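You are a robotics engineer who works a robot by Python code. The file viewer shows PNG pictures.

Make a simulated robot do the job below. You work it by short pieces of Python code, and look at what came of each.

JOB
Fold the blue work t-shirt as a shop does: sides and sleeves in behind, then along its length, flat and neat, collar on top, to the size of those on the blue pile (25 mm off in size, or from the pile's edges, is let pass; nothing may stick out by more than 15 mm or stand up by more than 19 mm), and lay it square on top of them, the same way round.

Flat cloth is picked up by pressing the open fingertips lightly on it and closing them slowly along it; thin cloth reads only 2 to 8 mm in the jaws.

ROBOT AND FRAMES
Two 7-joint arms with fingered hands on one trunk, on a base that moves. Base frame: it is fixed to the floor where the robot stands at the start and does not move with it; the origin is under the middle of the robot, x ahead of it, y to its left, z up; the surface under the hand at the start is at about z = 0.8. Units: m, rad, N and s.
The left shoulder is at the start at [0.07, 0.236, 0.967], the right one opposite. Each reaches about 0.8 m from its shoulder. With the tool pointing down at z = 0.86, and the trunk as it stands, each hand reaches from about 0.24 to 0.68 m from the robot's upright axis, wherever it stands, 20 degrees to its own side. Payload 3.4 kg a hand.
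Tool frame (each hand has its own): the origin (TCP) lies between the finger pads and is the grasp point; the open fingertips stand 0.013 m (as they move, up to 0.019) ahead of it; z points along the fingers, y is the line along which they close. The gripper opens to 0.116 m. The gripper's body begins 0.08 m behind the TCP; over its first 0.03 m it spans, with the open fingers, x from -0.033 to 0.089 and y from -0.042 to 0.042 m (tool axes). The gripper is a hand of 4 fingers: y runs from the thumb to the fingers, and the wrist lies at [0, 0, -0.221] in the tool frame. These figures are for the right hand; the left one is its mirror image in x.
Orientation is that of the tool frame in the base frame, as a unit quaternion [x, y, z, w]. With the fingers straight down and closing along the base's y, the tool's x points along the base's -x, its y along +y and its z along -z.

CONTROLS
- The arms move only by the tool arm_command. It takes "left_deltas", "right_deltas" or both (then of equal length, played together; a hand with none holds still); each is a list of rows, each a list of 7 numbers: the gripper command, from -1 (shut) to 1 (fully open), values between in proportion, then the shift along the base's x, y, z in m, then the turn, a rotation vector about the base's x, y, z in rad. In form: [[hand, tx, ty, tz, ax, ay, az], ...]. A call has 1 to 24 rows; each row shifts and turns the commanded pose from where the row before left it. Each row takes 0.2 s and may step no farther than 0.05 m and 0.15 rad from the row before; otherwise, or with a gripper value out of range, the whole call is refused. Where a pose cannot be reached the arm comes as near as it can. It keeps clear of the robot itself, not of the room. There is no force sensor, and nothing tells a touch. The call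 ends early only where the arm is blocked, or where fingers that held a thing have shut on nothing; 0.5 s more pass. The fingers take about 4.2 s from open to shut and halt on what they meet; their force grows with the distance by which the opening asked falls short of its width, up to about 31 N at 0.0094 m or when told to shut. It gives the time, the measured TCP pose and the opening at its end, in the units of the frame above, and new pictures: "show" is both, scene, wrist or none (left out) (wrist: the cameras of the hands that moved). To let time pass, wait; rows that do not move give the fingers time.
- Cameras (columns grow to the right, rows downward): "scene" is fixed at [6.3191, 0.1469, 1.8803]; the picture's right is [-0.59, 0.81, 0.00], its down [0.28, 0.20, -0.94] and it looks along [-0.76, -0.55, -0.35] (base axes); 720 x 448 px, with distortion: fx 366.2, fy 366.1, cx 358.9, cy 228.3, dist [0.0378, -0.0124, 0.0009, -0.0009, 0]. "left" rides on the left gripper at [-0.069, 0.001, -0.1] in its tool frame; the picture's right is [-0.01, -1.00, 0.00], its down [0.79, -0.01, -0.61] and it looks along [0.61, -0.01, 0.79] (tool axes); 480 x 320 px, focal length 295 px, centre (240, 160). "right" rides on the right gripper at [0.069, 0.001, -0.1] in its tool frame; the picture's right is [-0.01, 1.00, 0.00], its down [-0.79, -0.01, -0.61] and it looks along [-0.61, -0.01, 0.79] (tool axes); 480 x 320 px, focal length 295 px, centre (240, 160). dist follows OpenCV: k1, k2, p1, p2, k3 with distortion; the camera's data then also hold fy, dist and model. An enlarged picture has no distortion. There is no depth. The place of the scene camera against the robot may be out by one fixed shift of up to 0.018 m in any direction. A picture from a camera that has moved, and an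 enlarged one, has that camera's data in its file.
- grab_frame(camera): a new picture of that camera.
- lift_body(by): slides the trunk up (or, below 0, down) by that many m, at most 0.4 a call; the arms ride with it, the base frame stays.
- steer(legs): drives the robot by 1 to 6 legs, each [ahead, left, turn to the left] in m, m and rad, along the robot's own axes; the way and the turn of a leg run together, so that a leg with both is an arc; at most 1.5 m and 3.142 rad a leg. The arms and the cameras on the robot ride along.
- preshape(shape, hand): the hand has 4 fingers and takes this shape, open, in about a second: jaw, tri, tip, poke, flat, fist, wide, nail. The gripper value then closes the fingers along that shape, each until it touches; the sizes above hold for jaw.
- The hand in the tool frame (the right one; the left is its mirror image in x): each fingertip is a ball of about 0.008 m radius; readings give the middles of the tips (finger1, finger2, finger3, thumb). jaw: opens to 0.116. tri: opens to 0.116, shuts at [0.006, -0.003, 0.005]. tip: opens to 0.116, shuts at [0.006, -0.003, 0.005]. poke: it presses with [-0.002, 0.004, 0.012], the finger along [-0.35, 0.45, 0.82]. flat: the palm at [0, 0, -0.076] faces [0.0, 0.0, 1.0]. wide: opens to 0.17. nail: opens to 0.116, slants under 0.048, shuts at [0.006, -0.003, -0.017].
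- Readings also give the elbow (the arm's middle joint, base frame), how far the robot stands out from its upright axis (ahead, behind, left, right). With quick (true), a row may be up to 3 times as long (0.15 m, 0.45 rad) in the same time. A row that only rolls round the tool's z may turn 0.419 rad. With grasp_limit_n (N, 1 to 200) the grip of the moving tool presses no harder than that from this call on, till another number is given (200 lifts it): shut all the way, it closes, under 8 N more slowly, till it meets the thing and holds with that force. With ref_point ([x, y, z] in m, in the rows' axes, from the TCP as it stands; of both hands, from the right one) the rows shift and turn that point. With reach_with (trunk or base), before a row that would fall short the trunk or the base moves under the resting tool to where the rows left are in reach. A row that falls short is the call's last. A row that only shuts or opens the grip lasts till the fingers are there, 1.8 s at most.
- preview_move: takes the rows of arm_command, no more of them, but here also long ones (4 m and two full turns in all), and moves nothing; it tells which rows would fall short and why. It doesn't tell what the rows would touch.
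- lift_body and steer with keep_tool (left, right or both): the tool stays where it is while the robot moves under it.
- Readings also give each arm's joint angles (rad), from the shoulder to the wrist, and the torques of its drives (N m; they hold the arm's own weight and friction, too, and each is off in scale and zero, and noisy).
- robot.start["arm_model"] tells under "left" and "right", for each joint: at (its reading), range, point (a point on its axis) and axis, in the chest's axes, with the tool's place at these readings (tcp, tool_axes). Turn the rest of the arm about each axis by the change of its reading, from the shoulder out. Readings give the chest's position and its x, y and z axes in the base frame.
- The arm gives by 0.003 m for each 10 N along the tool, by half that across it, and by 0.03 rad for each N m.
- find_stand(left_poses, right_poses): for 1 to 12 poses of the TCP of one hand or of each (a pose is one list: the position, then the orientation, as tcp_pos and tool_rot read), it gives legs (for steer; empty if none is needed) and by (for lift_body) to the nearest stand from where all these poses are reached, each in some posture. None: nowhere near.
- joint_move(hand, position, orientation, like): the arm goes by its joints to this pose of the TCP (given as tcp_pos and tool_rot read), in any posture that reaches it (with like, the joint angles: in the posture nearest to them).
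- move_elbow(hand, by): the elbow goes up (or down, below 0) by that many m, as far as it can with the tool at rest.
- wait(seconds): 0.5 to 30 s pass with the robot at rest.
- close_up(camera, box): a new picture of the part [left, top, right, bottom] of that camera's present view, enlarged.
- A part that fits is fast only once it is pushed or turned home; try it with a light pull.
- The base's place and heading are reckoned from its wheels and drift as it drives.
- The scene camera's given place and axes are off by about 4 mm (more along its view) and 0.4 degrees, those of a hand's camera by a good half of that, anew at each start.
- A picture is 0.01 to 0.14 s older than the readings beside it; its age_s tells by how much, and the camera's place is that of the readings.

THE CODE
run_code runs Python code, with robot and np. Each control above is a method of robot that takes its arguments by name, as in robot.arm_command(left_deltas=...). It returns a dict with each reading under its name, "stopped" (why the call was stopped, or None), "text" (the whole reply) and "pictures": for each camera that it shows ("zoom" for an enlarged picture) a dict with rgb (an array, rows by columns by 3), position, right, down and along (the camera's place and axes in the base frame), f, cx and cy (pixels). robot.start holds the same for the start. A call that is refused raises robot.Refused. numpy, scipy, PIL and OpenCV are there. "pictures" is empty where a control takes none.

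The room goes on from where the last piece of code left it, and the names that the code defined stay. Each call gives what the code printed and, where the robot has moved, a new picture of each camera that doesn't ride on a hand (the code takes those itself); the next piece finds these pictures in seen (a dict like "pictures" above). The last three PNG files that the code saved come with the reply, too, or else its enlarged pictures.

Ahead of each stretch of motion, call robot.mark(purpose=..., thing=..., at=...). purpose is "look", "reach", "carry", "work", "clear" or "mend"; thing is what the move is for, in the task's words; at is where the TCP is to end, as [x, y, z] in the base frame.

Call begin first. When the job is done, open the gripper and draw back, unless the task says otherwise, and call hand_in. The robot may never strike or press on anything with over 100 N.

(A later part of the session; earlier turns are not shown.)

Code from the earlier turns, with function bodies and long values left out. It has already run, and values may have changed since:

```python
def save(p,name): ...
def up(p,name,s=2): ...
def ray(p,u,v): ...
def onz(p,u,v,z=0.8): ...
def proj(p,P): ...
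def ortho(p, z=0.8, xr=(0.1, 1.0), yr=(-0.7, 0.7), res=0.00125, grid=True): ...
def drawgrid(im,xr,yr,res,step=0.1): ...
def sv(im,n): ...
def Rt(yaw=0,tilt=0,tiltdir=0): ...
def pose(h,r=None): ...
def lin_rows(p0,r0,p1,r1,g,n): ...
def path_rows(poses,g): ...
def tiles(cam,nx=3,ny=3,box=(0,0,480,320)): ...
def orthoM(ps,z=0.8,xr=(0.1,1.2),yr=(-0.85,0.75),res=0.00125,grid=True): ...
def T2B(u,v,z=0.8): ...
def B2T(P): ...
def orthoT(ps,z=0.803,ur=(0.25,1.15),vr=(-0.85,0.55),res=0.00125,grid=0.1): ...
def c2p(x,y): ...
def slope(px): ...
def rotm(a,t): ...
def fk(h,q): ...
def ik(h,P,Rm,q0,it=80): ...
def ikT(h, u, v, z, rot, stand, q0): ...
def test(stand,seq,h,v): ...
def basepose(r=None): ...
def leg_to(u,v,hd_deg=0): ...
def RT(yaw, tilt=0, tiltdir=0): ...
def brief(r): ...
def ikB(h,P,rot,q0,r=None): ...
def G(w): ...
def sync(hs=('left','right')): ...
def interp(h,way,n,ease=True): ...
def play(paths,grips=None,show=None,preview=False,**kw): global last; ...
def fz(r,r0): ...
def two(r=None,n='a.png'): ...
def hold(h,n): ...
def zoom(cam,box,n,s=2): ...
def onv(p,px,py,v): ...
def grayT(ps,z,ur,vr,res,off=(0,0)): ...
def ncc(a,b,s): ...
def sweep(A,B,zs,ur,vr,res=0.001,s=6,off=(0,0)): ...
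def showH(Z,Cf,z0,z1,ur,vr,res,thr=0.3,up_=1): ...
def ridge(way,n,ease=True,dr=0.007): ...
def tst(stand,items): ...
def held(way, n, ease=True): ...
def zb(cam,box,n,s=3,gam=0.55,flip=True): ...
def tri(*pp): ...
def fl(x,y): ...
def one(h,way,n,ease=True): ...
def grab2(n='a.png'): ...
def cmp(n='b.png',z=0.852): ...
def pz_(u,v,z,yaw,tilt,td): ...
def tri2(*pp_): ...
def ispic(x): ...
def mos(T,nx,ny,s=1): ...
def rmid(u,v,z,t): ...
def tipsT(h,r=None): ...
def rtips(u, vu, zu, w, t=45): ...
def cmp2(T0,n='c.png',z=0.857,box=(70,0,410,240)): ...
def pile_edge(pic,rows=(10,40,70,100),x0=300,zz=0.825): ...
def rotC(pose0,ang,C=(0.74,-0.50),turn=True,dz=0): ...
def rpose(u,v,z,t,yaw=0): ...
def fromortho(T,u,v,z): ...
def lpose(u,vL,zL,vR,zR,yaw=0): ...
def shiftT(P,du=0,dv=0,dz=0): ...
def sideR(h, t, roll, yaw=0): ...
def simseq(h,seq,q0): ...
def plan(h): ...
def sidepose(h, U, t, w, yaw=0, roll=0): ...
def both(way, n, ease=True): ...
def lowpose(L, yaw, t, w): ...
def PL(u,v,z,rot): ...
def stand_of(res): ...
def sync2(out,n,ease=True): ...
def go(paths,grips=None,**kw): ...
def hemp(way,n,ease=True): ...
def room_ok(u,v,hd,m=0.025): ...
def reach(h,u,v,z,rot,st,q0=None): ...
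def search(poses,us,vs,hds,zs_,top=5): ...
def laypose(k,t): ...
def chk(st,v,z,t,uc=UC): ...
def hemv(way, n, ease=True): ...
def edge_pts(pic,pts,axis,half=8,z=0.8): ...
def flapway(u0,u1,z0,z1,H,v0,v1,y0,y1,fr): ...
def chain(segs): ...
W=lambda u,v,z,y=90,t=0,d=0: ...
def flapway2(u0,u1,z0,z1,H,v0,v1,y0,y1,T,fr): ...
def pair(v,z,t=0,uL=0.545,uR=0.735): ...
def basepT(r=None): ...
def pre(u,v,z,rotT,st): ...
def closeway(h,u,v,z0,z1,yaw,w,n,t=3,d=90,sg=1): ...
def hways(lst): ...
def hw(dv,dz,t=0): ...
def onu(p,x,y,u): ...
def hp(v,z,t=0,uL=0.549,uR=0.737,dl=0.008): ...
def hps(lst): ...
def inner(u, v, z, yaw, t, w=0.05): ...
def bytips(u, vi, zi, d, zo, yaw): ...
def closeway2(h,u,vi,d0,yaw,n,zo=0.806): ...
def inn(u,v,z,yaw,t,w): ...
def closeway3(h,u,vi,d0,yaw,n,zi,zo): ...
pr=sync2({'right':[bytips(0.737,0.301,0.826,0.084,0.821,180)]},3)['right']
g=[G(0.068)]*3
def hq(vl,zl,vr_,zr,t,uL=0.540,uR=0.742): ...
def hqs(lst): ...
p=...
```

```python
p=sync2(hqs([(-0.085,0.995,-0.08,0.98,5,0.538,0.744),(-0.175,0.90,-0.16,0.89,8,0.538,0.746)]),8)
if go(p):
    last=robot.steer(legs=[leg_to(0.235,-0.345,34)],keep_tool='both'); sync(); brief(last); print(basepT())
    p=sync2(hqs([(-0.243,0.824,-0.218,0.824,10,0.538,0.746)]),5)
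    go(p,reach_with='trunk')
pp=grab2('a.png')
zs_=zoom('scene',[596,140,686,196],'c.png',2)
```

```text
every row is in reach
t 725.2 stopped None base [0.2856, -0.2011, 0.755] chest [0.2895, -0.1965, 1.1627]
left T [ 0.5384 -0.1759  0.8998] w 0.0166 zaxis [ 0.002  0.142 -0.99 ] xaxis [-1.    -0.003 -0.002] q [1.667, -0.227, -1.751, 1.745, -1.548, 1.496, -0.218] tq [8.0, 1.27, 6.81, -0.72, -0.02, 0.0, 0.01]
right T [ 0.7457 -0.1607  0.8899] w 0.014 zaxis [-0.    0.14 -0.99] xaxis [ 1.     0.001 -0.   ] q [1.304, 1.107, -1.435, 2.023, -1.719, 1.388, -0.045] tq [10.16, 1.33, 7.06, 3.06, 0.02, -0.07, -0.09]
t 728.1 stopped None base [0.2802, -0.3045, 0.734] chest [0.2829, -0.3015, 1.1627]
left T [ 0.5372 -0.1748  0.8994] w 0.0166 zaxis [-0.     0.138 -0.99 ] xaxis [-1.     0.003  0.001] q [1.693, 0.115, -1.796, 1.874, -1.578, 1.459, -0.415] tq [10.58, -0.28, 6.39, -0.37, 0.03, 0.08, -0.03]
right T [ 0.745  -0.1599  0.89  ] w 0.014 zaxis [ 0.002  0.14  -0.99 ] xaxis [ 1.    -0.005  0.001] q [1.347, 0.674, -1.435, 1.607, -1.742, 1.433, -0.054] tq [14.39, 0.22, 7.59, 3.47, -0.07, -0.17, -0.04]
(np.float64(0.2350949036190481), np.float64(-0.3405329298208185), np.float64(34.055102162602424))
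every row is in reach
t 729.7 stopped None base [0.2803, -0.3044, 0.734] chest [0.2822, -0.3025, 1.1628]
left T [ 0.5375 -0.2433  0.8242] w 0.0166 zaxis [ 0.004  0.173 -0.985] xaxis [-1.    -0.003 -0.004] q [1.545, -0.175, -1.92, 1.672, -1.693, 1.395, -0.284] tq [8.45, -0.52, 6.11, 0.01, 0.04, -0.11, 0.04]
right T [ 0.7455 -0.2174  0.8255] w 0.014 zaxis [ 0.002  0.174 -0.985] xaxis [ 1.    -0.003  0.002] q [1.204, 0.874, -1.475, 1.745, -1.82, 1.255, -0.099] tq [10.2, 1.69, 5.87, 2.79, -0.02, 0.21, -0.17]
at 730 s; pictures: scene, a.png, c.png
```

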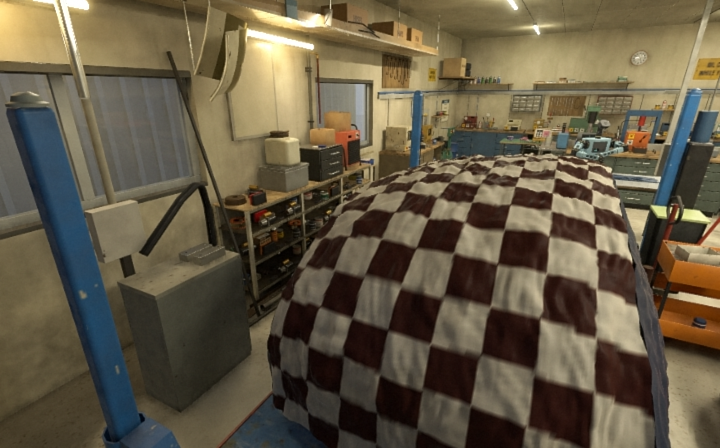

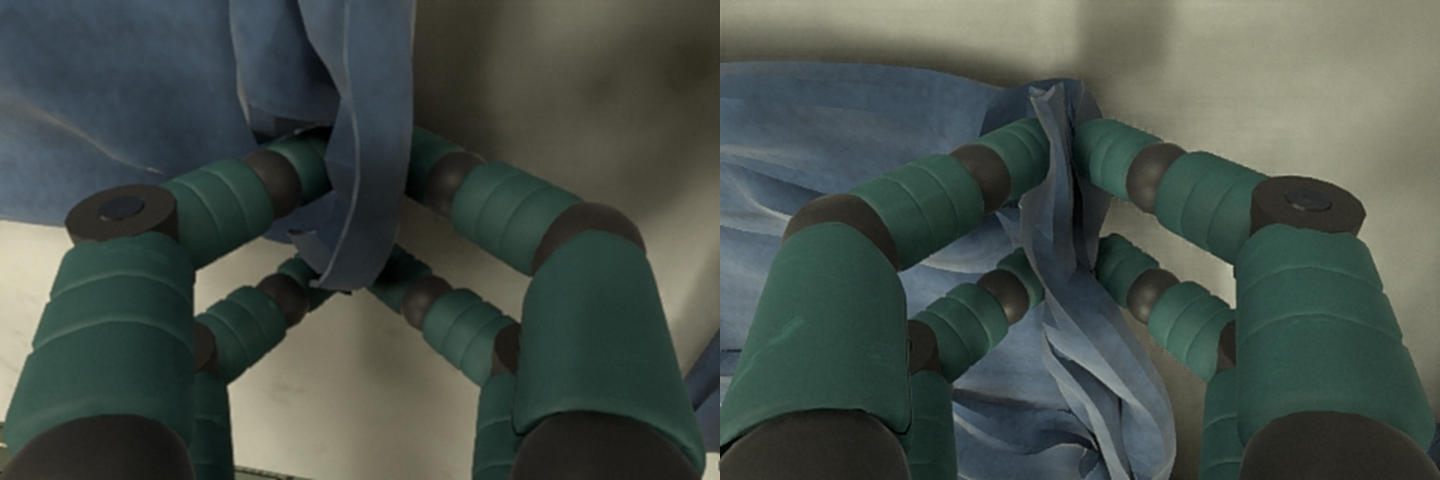

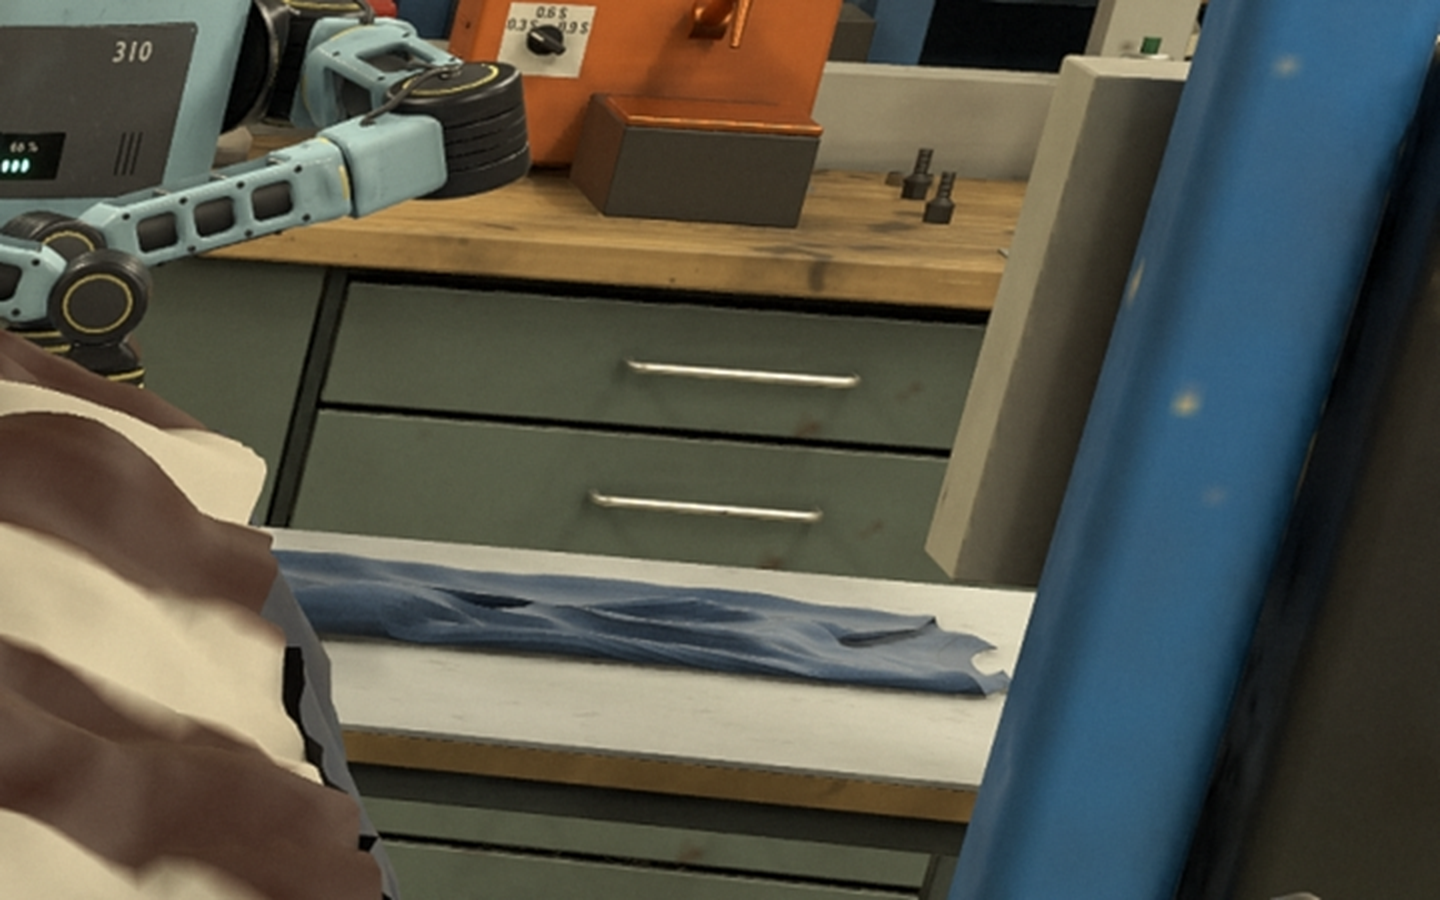

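```python
robot.mark(purpose='mend',thing='blue work t-shirt (hem smoothed)',at=list(T2B(0.746,-0.27,0.88)))
p=chain([(hqs([(-0.246,0.826,-0.221,0.827,6,0.538,0.746)]),4,False),
         (hqs([(-0.256,0.828,-0.234,0.829,2,0.538,0.746)]),5,False)])
g=[G(0.02+0.0035*i) for i in range(9)]
go(p,{'left':g,'right':g})
pp=grab2('a.png')
```

```text
every row is in reach
t 732.0 stopped None base [0.2803, -0.3044, 0.734] chest [0.2829, -0.3025, 1.1627]
left T [ 0.5383 -0.256   0.8283] w 0.0472 zaxis [ 0.002  0.034 -0.999] xaxis [-1.    -0.003 -0.002] q [1.52, -0.096, -1.878, 1.714, -1.684, 1.312, -0.323] tq [8.84, -0.07, 6.75, -0.11, 0.09, -0.04, -0.05]
right T [ 0.7458 -0.2345  0.8291] w 0.0475 zaxis [-0.004  0.032 -0.999] xaxis [ 1.    -0.001 -0.004] q [1.248, 0.829, -1.499, 1.71, -1.806, 1.403, -0.089] tq [13.47, 0.03, 6.87, 3.13, -0.07, 0.11, -0.07]
at 732 s; pictures: scene, a.png
```

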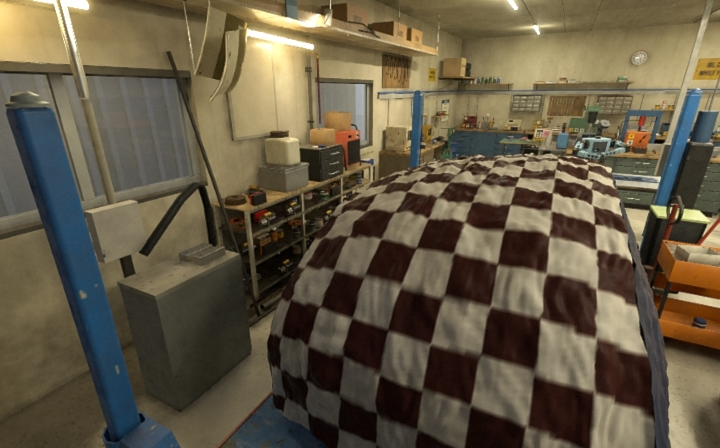

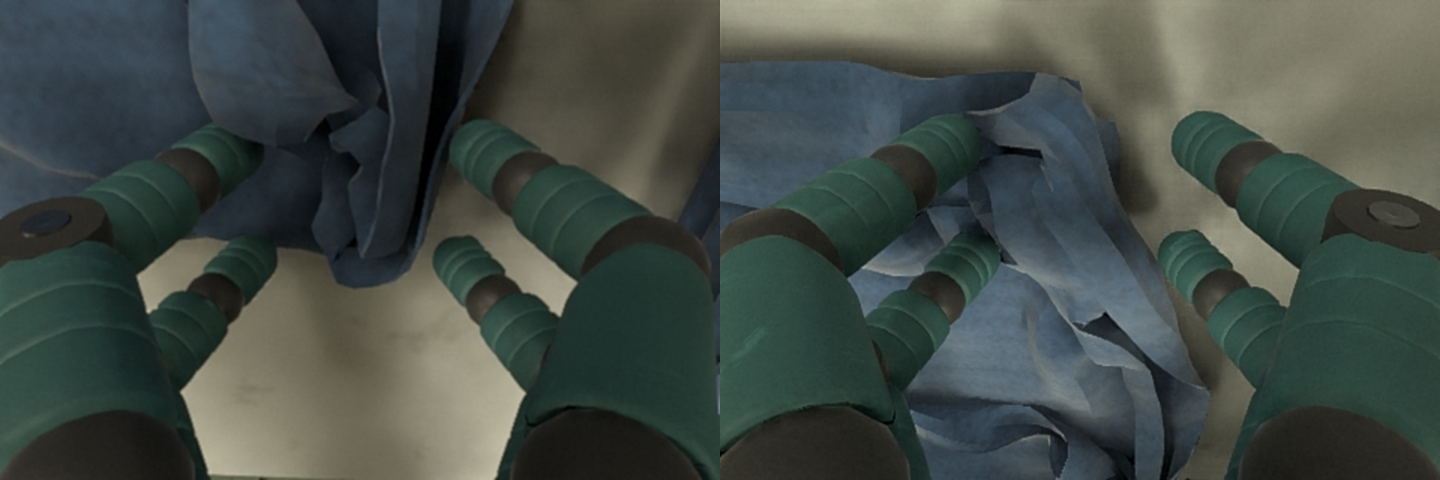

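```python
def plus(u,v,z,yaw,t,w=0.047):
    # +v side tips' centre at (u,v,z); tool leans by t (negative: toward -v, so the +v tips are the low ones)
    a=np.radians(t); hy=w/2+0.008
    return W(u,v-hy*np.cos(a)-0.005*np.sin(a),z-hy*np.sin(a)+0.005*np.cos(a),yaw,t,90)
r0=last
p=chain([({'left':[plus(0.542,-0.215,0.822,0,-15),plus(0.545,-0.212,0.8135,0,-30)],'right':[plus(0.744,-0.20,0.822,180,-15),plus(0.742,-0.20,0.8185,180,-30)]},5,True),
         ({'left':[plus(0.545,-0.212,0.8135,0,-30)],'right':[plus(0.742,-0.305,0.8175,180,-30)]},9,False),
         ({'left':[plus(0.545,-0.212,0.8135,0,-30)]*2,'right':[plus(0.742,-0.30,0.86,180,-22),plus(0.742,-0.235,0.885,180,-5)]},5,True)])
go(p)
print(fz(last,r0))
pp=grab2('a.png')
z2=zoom('right',[100,0,380,320],'b.png',3)
```

```text
every row is in reach
t 736.3 stopped None base [0.2803, -0.3044, 0.734] chest [0.2822, -0.3023, 1.1626]
left T [ 0.5448 -0.2373  0.8346] w 0.0475 zaxis [ 0.004 -0.498 -0.867] xaxis [-1.    -0.    -0.004] q [1.316, 0.335, -1.737, 1.798, -1.501, 0.99, -0.796] tq [9.64, -0.36, 5.38, 0.43, 0.05, -0.11, -0.05]
right T [ 0.7418 -0.2669  0.8935] w 0.0479 zaxis [ 0.004 -0.088 -0.996] xaxis [1.    0.003 0.004] q [1.447, 0.885, -1.564, 1.805, -1.677, 1.59, -0.056] tq [12.05, 0.19, 7.58, 2.87, -0.01, 0.05, -0.07]
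{'left': 1.1, 'right': 1.4}
at 736 s; pictures: scene, a.png, b.png
```

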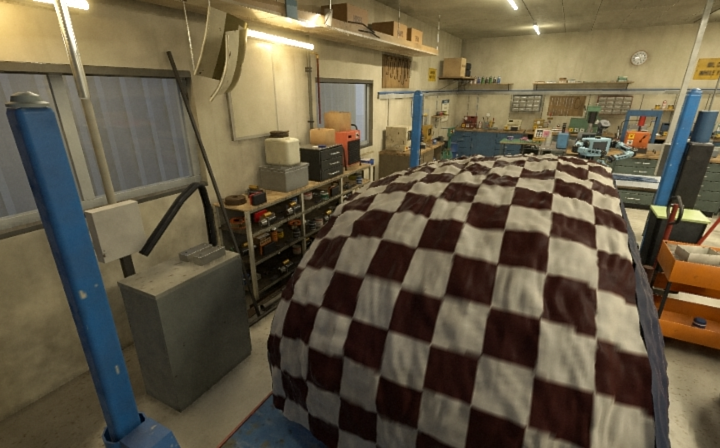

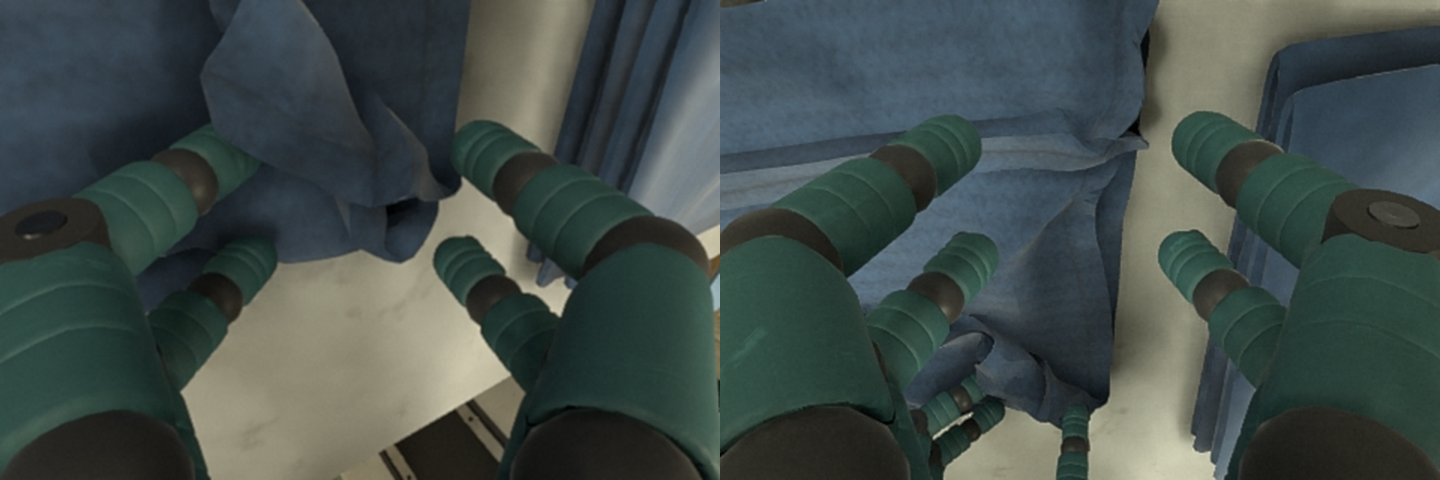

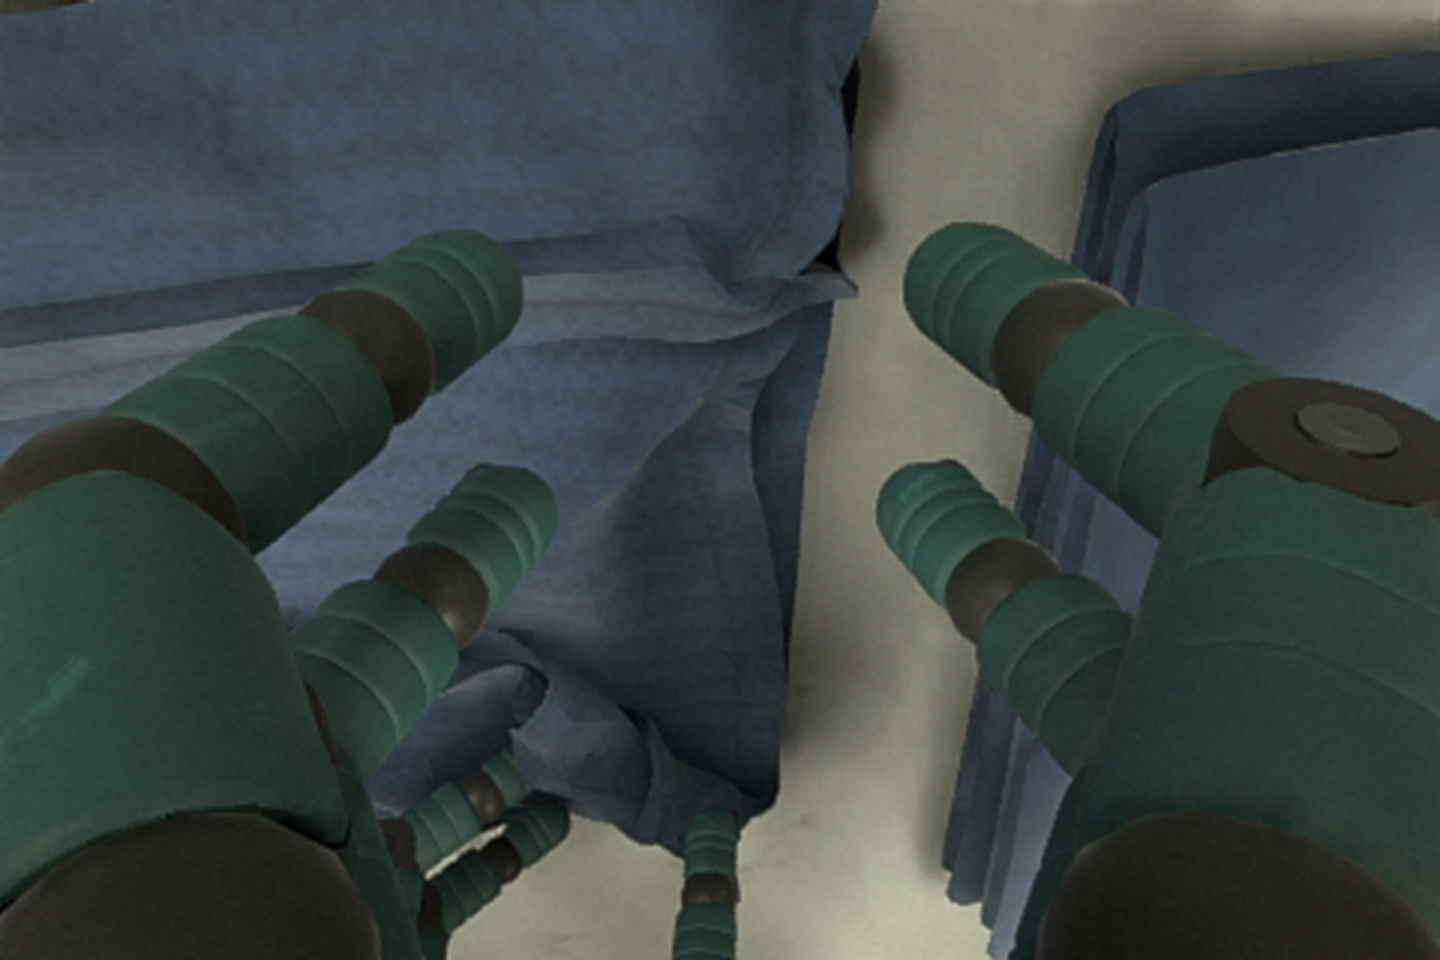

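```python
pinR=plus(0.715,-0.215,0.8135,180,-25)
p=chain([({'left':[plus(0.545,-0.212,0.8135,0,-30),plus(0.549,-0.213,0.818,0,-30)],'right':[plus(0.72,-0.215,0.84,180,-20),pinR]},6,True),
         ({'left':[plus(0.552,-0.31,0.8175,0,-30)],'right':[pinR]},9,False),
         ({'left':[plus(0.552,-0.305,0.86,0,-22),plus(0.548,-0.24,0.885,0,-5)],'right':[plus(0.72,-0.22,0.85,180,-20),plus(0.745,-0.24,0.885,180,-5)]},5,True)])
go(p)
pp=grab2('a.png')
B1=tiles('right',3,3); A1=tiles('left',3,3)
ur=(0.47,0.80);vr=(-0.37,-0.13)
sv(np.hstack([orthoT(A1,0.808,ur,vr,0.000333,0.025),orthoT(B1,0.808,ur,vr,0.000333,0.025)]),'b.png')
```

```text
every row is in reach
t 740.8 stopped None base [0.2803, -0.3044, 0.734] chest [0.2829, -0.3024, 1.1626]
left T [ 0.5478 -0.2706  0.8926] w 0.0475 zaxis [ 0.004 -0.086 -0.996] xaxis [-1.    -0.001 -0.004] q [1.593, -0.033, -1.733, 1.758, -1.552, 1.323, -0.379] tq [10.23, -0.39, 6.22, -0.78, 0.12, -0.02, 0.02]
right T [ 0.745  -0.2709  0.8937] w 0.0479 zaxis [ 0.004 -0.09  -0.996] xaxis [1.    0.003 0.004] q [1.442, 0.895, -1.555, 1.806, -1.682, 1.597, -0.066] tq [13.06, 0.28, 7.34, 2.3, 0.05, 0.26, -0.12]
at 741 s; pictures: scene, a.png, b.png
```

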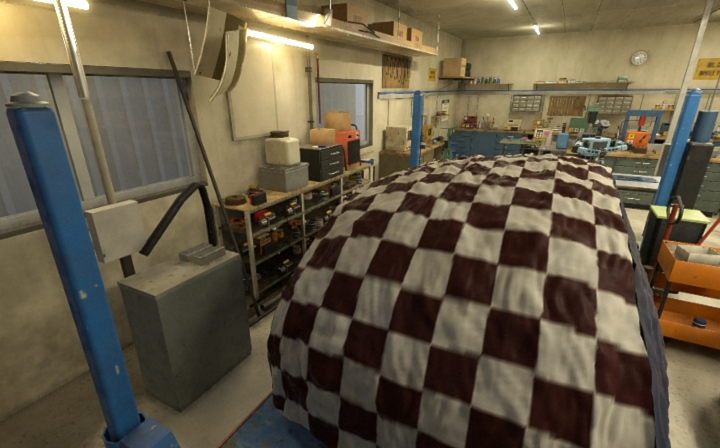

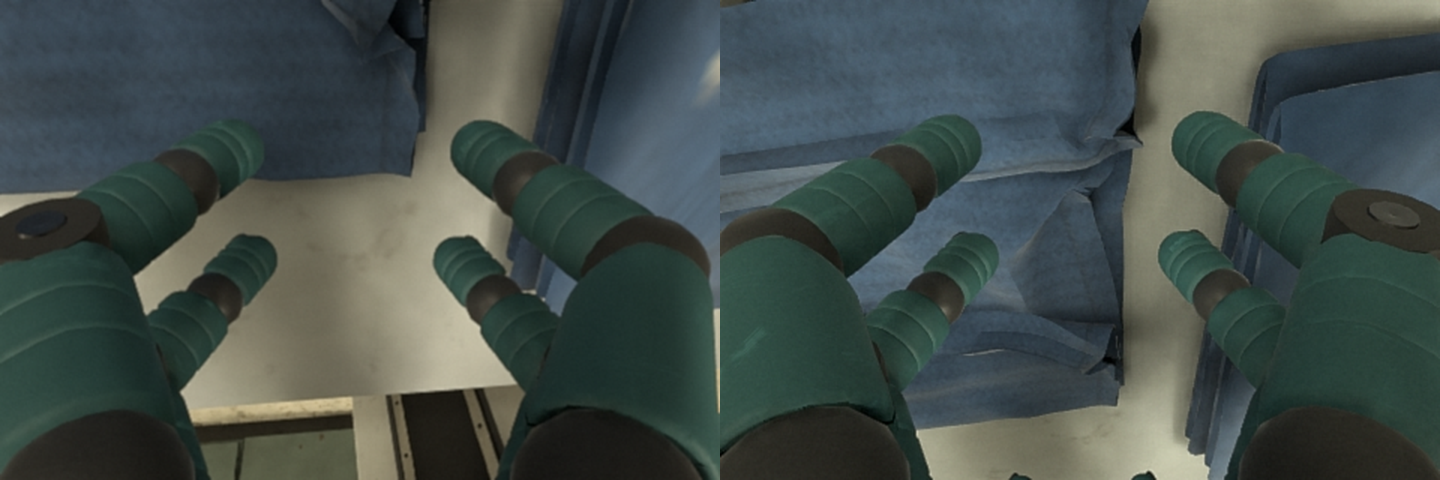

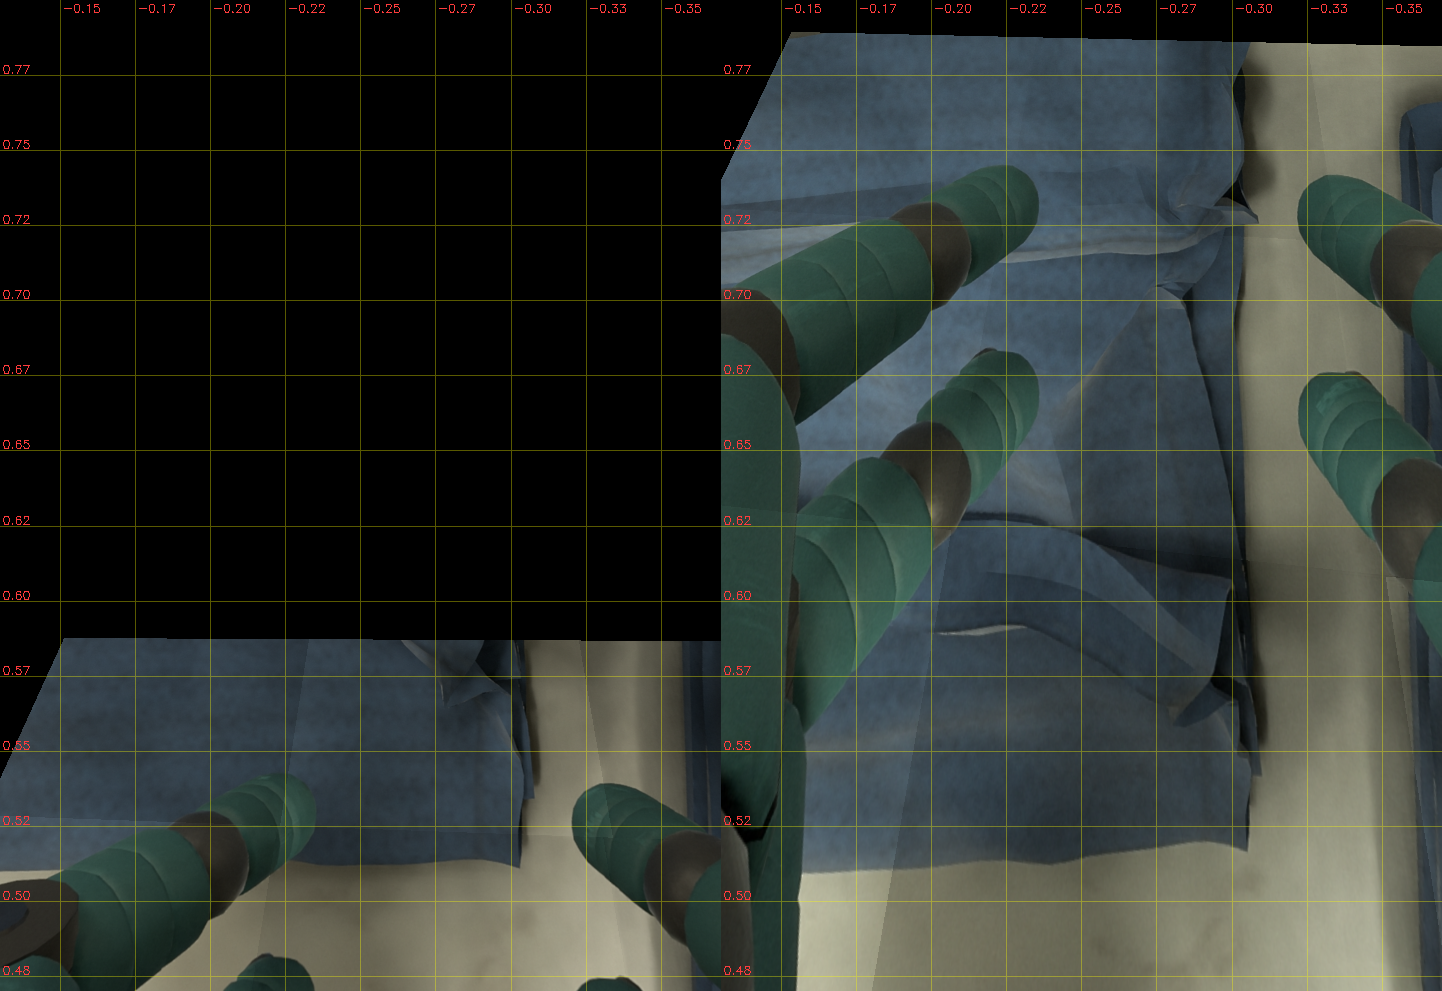

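```python
robot.mark(purpose='reach',thing='blue work t-shirt (hem)',at=list(T2B(0.758,-0.288,0.816)))
p=sync2({'left':[W(0.546,-0.288,0.85,0,3,90)],'right':[W(0.762,-0.288,0.85,180,3,90)]},4)
go(p,{'left':G(0.04),'right':G(0.04)})
pp=grab2('a.png')
B1=tiles('right',3,3); A1=tiles('left',3,3)
ur=(0.47,0.83);vr=(-0.37,-0.13)
sv(np.hstack([orthoT(A1,0.808,ur,vr,0.000333,0.025),orthoT(B1,0.808,ur,vr,0.000333,0.025)]),'b.png')
zs_=zoom('scene',[606,150,676,194],'c.png',2)
```

```text
every row is in reach
t 742.2 stopped None base [0.2803, -0.3044, 0.734] chest [0.2831, -0.3033, 1.1626]
left T [ 0.5461 -0.288   0.8494] w 0.04 zaxis [-0.004  0.052 -0.999] xaxis [-1.    -0.003  0.004] q [1.56, -0.216, -1.841, 1.625, -1.611, 1.353, -0.311] tq [8.95, -0.55, 6.13, -0.62, -0.02, 0.0, -0.04]
right T [ 0.7619 -0.2894  0.8506] w 0.0392 zaxis [ 0.001  0.048 -0.999] xaxis [1.    0.003 0.001] q [1.333, 1.033, -1.557, 1.831, -1.735, 1.372, -0.171] tq [11.07, 1.13, 7.15, 3.22, -0.09, -0.12, -0.08]
at 742 s; pictures: scene, a.png, b.png, c.png
```

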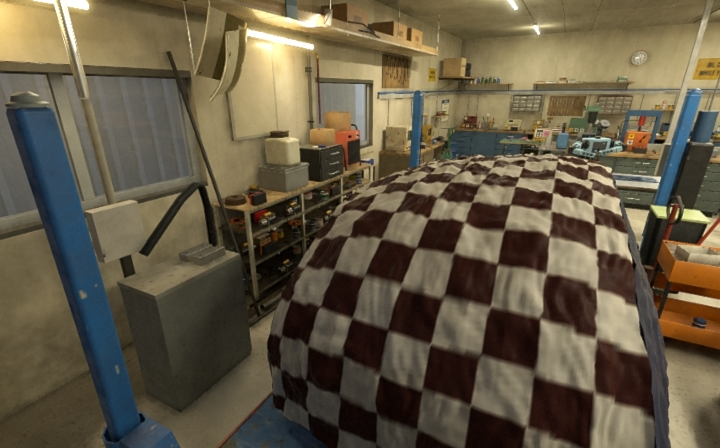

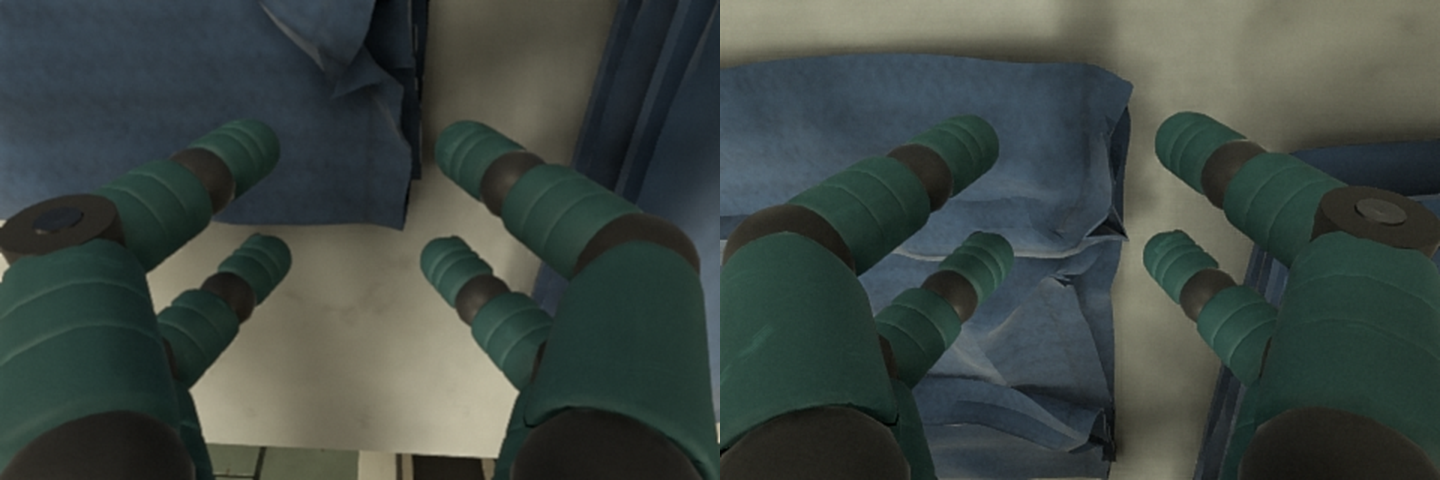

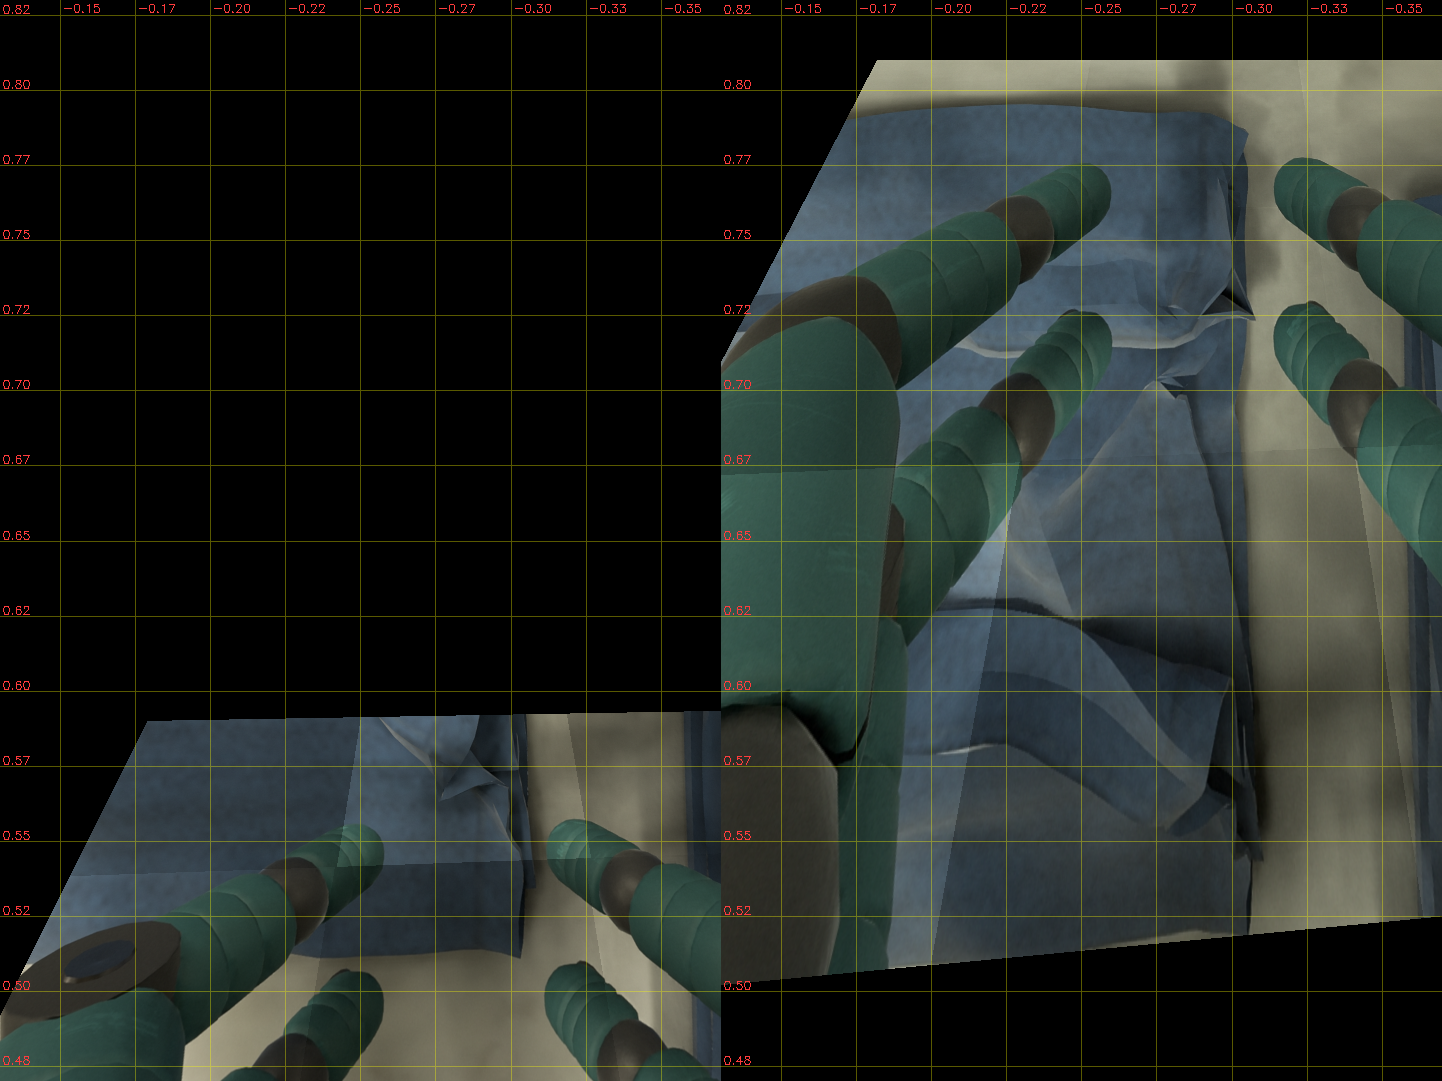

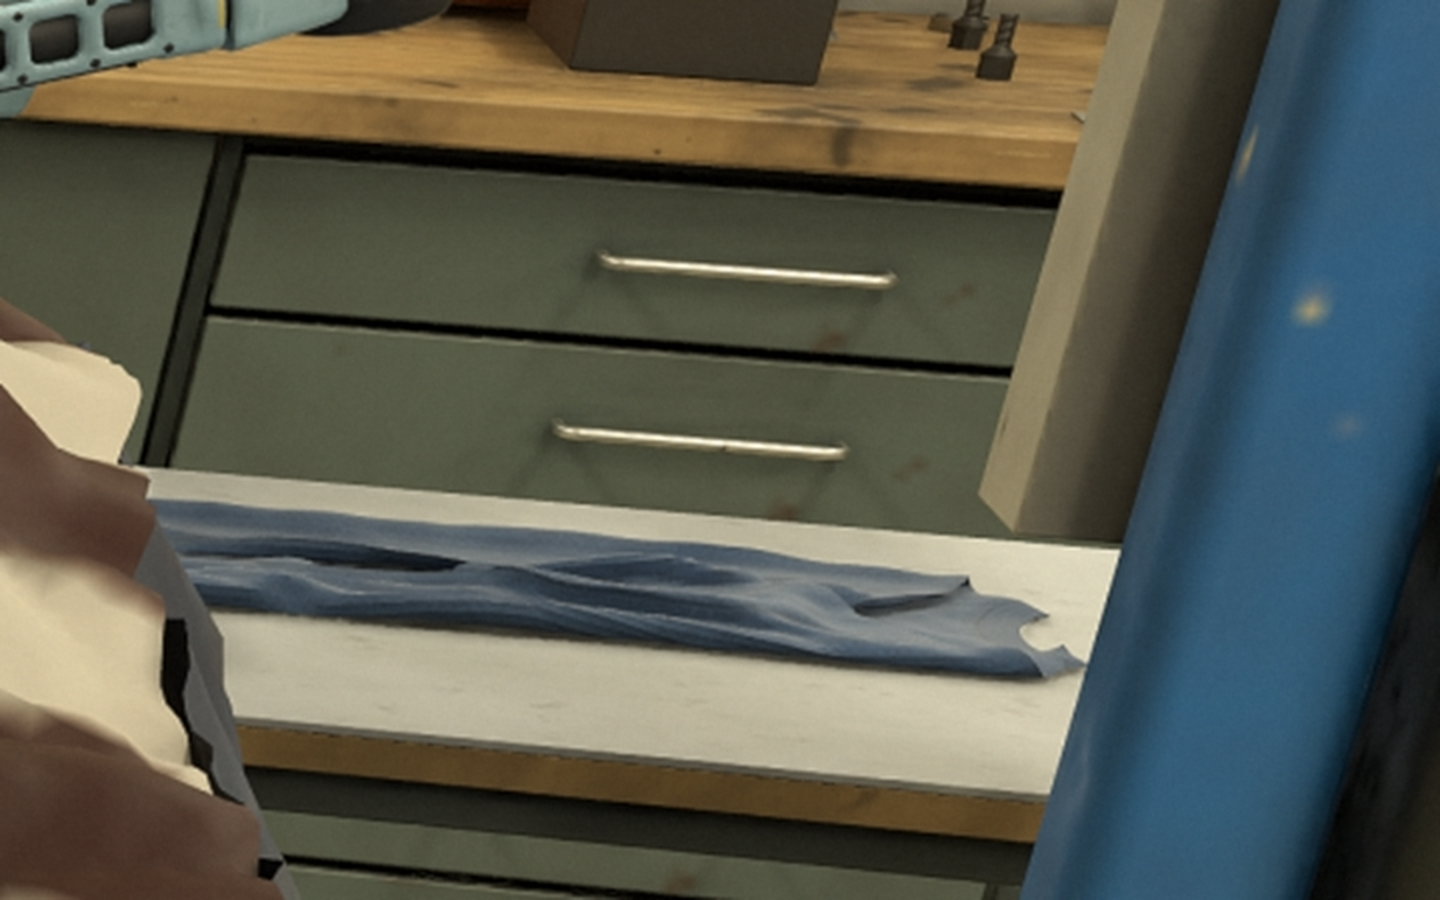

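```python
r0=last
p=sync2({'left':[W(0.545,-0.288,0.8162,0,3,90)],'right':[W(0.760,-0.288,0.8162,180,3,90)]},4)
go(p); print(fz(last,r0)); print(tipsT('left'));print(tipsT('right'))
robot.mark(purpose='work',thing='blue work t-shirt (fold along its length)',at=list(T2B(0.752,0.285,0.83)))
n=10
pl,gl=closeway('left',0.545,-0.288,0.8158,0.8146,0,0.04,n)
pr,gr=closeway('right',0.760,-0.288,0.8158,0.8146,180,0.04,n)
go({'left':pl,'right':pr},{'left':gl,'right':gr})
print(fz(last,r0)); print(tipsT('left'));print(tipsT('right'))
pp=grab2('b.png')
p=sync2(hqs([(-0.255,0.845,-0.255,0.845,2,0.545,0.76),(-0.195,0.915,-0.195,0.915,6,0.544,0.758)]),6)
go(p)
pp=grab2('a.png')
```

```text
every row is in reach
t 744.2 stopped None base [0.2803, -0.3044, 0.734] chest [0.2829, -0.3032, 1.1631]
left T [ 0.5441 -0.2875  0.8159] w 0.0403 zaxis [-0.002  0.052 -0.999] xaxis [-1.    -0.001  0.002] q [1.506, -0.234, -1.913, 1.592, -1.663, 1.295, -0.309] tq [9.22, -0.08, 5.32, -0.19, 0.06, -0.04, 0.01]
right T [ 0.7597 -0.2893  0.8165] w 0.0396 zaxis [ 0.001  0.048 -0.999] xaxis [1.    0.003 0.001] q [1.3, 1.009, -1.62, 1.796, -1.775, 1.285, -0.168] tq [11.32, 0.75, 6.87, 3.16, 0.02, -0.02, -0.1]
{'left': 1.4, 'right': -0.0}
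[[ 0.5635 -0.2594  0.8136]
 [ 0.5252 -0.2595  0.8133]
 [ 0.5248 -0.3151  0.8094]
 [ 0.5624 -0.3156  0.8102]]
[[ 0.7785 -0.3171  0.8101]
 [ 0.7413 -0.3167  0.8112]
 [ 0.7406 -0.261   0.8124]
 [ 0.7771 -0.2609  0.8126]]
every row is in reach
t 746.7 stopped None base [0.2803, -0.3044, 0.734] chest [0.2826, -0.303, 1.1631]
left T [ 0.5438 -0.2686  0.8141] w 0.0148 zaxis [ 0.002  0.002 -1.   ] xaxis [-1.    -0.002 -0.002] q [1.506, -0.134, -1.913, 1.658, -1.674, 1.244, -0.339] tq [9.13, 0.11, 5.38, -0.3, -0.04, 0.08, -0.03]
right T [ 0.7594 -0.2703  0.815 ] w 0.0144 zaxis [-0.002  0.004 -1.   ] xaxis [ 1.     0.002 -0.002] q [1.309, 0.909, -1.623, 1.719, -1.772, 1.337, -0.145] tq [11.83, -0.06, 6.76, 2.92, -0.03, -0.15, -0.08]
{'left': 1.4, 'right': -0.6}
[[ 0.5625 -0.2634  0.8143]
 [ 0.5247 -0.2606  0.8122]
 [ 0.525  -0.2765  0.8128]
 [ 0.5625 -0.2795  0.8123]]
[[ 0.7779 -0.2764  0.8131]
 [ 0.7407 -0.2782  0.8122]
 [ 0.7402 -0.2638  0.8142]
 [ 0.7772 -0.261   0.8149]]
every row is in reach
t 748.4 stopped None base [0.2803, -0.3044, 0.734] chest [0.2829, -0.3022, 1.1631]
left T [ 0.5438 -0.1942  0.9137] w 0.0148 zaxis [ 0.001  0.102 -0.995] xaxis [-1.    -0.001 -0.001] q [1.719, 0.073, -1.77, 1.838, -1.524, 1.445, -0.415] tq [10.39, 0.33, 6.57, -1.17, 0.09, 0.1, -0.01]
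right T [ 0.7577 -0.1958  0.9154] w 0.0144 zaxis [-0.001  0.1   -0.995] xaxis [ 1.     0.003 -0.001] q [1.449, 0.775, -1.492, 1.663, -1.651, 1.47, -0.098] tq [14.02, -0.19, 7.6, 2.73, -0.04, -0.15, -0.1]
at 748 s; pictures: scene, b.png, a.png
```

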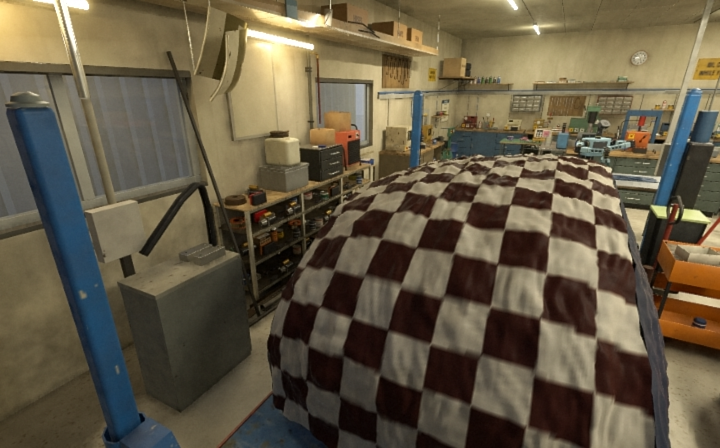

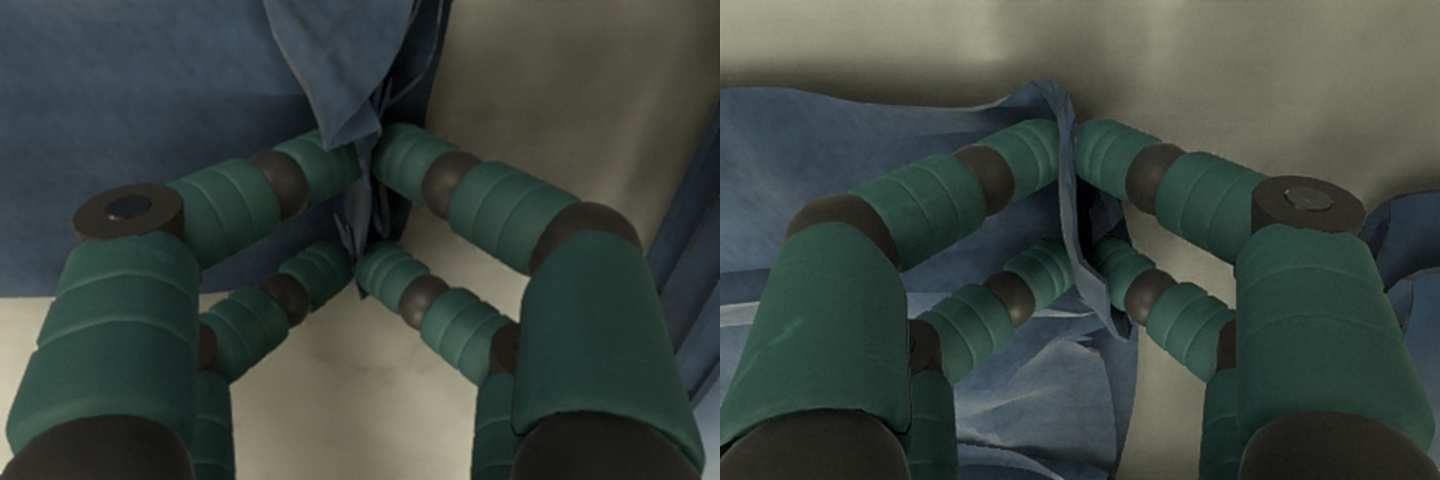

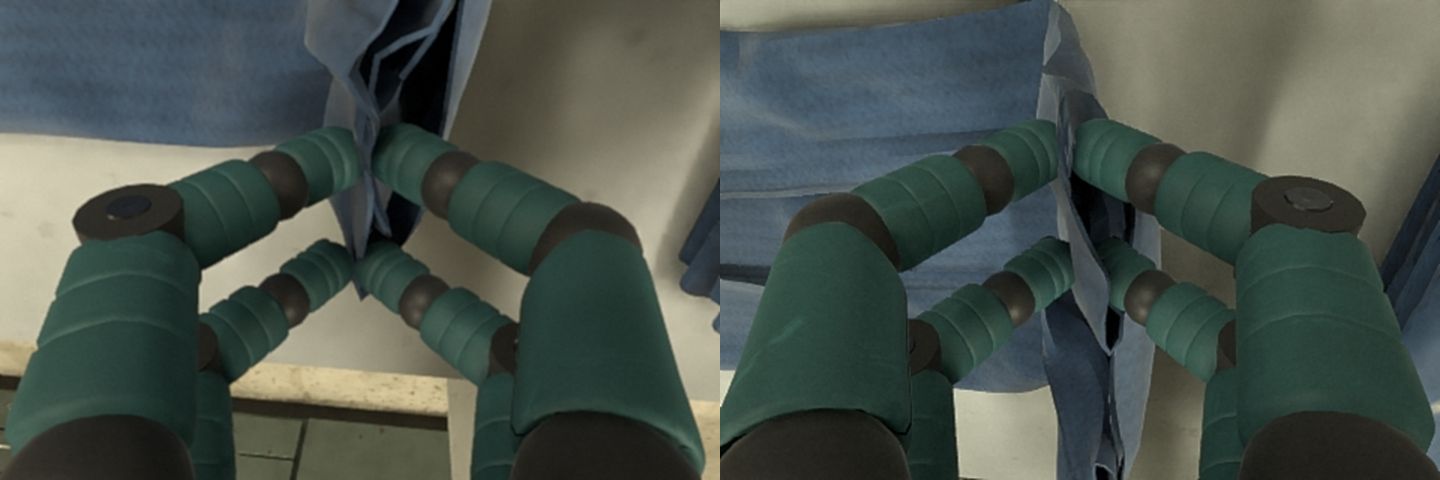

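```python
p=sync2(hqs([(-0.08,1.025,-0.08,1.025,5,0.542,0.755)]),6)
if go(p):
    last=robot.steer(legs=[leg_to(0.255,-0.145,36)],keep_tool='both'); sync(); brief(last); print(basepT())
    p=sync2(hqs([(-0.02,1.078,-0.02,1.078,3,0.541,0.753),(0.034,1.088,0.034,1.088,0,0.541,0.752)]),6)
    go(p)
pp=grab2('a.png')
zs_=zoom('scene',[596,140,686,196],'c.png',2)
B1=tiles('right',3,3); A1=tiles('left',3,3)
ur=(0.42,0.85);vr=(-0.15,0.45)
sv(np.hstack([orthoT(A1,0.81,ur,vr,0.00075,0.025),orthoT(B1,0.81,ur,vr,0.00075,0.025)]),'b.png')
```

```text
every row is in reach
t 751.2 stopped None base [0.2803, -0.3044, 0.734] chest [0.2824, -0.3011, 1.1625]
left T [ 0.541  -0.0789  1.0235] w 0.0148 zaxis [-0.     0.086 -0.996] xaxis [-1.    -0.003 -0.   ] q [1.887, 0.442, -1.628, 1.888, -1.337, 1.62, -0.726] tq [10.25, 0.35, 6.09, -2.51, -0.08, 0.0, 0.09]
right T [ 0.7544 -0.08    1.025 ] w 0.0144 zaxis [ 0.002  0.09  -0.996] xaxis [1.    0.003 0.002] q [1.655, 0.305, -1.419, 1.127, -1.564, 1.672, -0.154] tq [16.57, -0.3, 6.47, 2.16, 0.01, -0.08, -0.1]
t 755.7 stopped None base [0.2761, -0.1104, 0.766] chest [0.2799, -0.1066, 1.1619]
left T [ 0.5455 -0.0791  1.0239] w 0.0148 zaxis [-0.002  0.086 -0.996] xaxis [-1.    -0.007  0.002] q [1.943, -0.145, -1.539, 1.728, -1.239, 1.573, -0.33] tq [8.38, 3.14, 6.47, -2.3, 0.02, -0.01, -0.04]
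right T [ 0.7592 -0.079   1.0246] w 0.0144 zaxis [-0.008  0.085 -0.996] xaxis [ 1.     0.009 -0.008] q [1.623, 1.093, -1.363, 1.958, -1.442, 1.71, -0.065] tq [11.49, -1.53, 7.33, 1.78, 0.08, 0.03, -0.06]
(np.float64(0.25804830343355634), np.float64(-0.14775128796414344), np.float64(35.88856710702106))
every row is in reach
t 758.2 stopped None base [0.2761, -0.1105, 0.766] chest [0.2788, -0.1055, 1.162]
left T [0.5395 0.0349 1.0883] w 0.0148 zaxis [-0.002  0.    -1.   ] xaxis [-1.    -0.005  0.002] q [1.936, 0.265, -1.428, 1.848, -1.166, 1.693, -0.565] tq [9.93, 1.53, 6.56, -2.73, 0.0, 0.04, -0.06]
right T [0.7513 0.0351 1.0884] w 0.0144 zaxis [-0.    -0.002 -1.   ] xaxis [ 1.     0.002 -0.   ] q [1.838, 0.585, -1.477, 1.484, -1.367, 1.827, -0.007] tq [14.6, -1.54, 6.95, 0.42, -0.05, 0.05, -0.11]
at 759 s; pictures: scene, a.png, c.png, b.png
```

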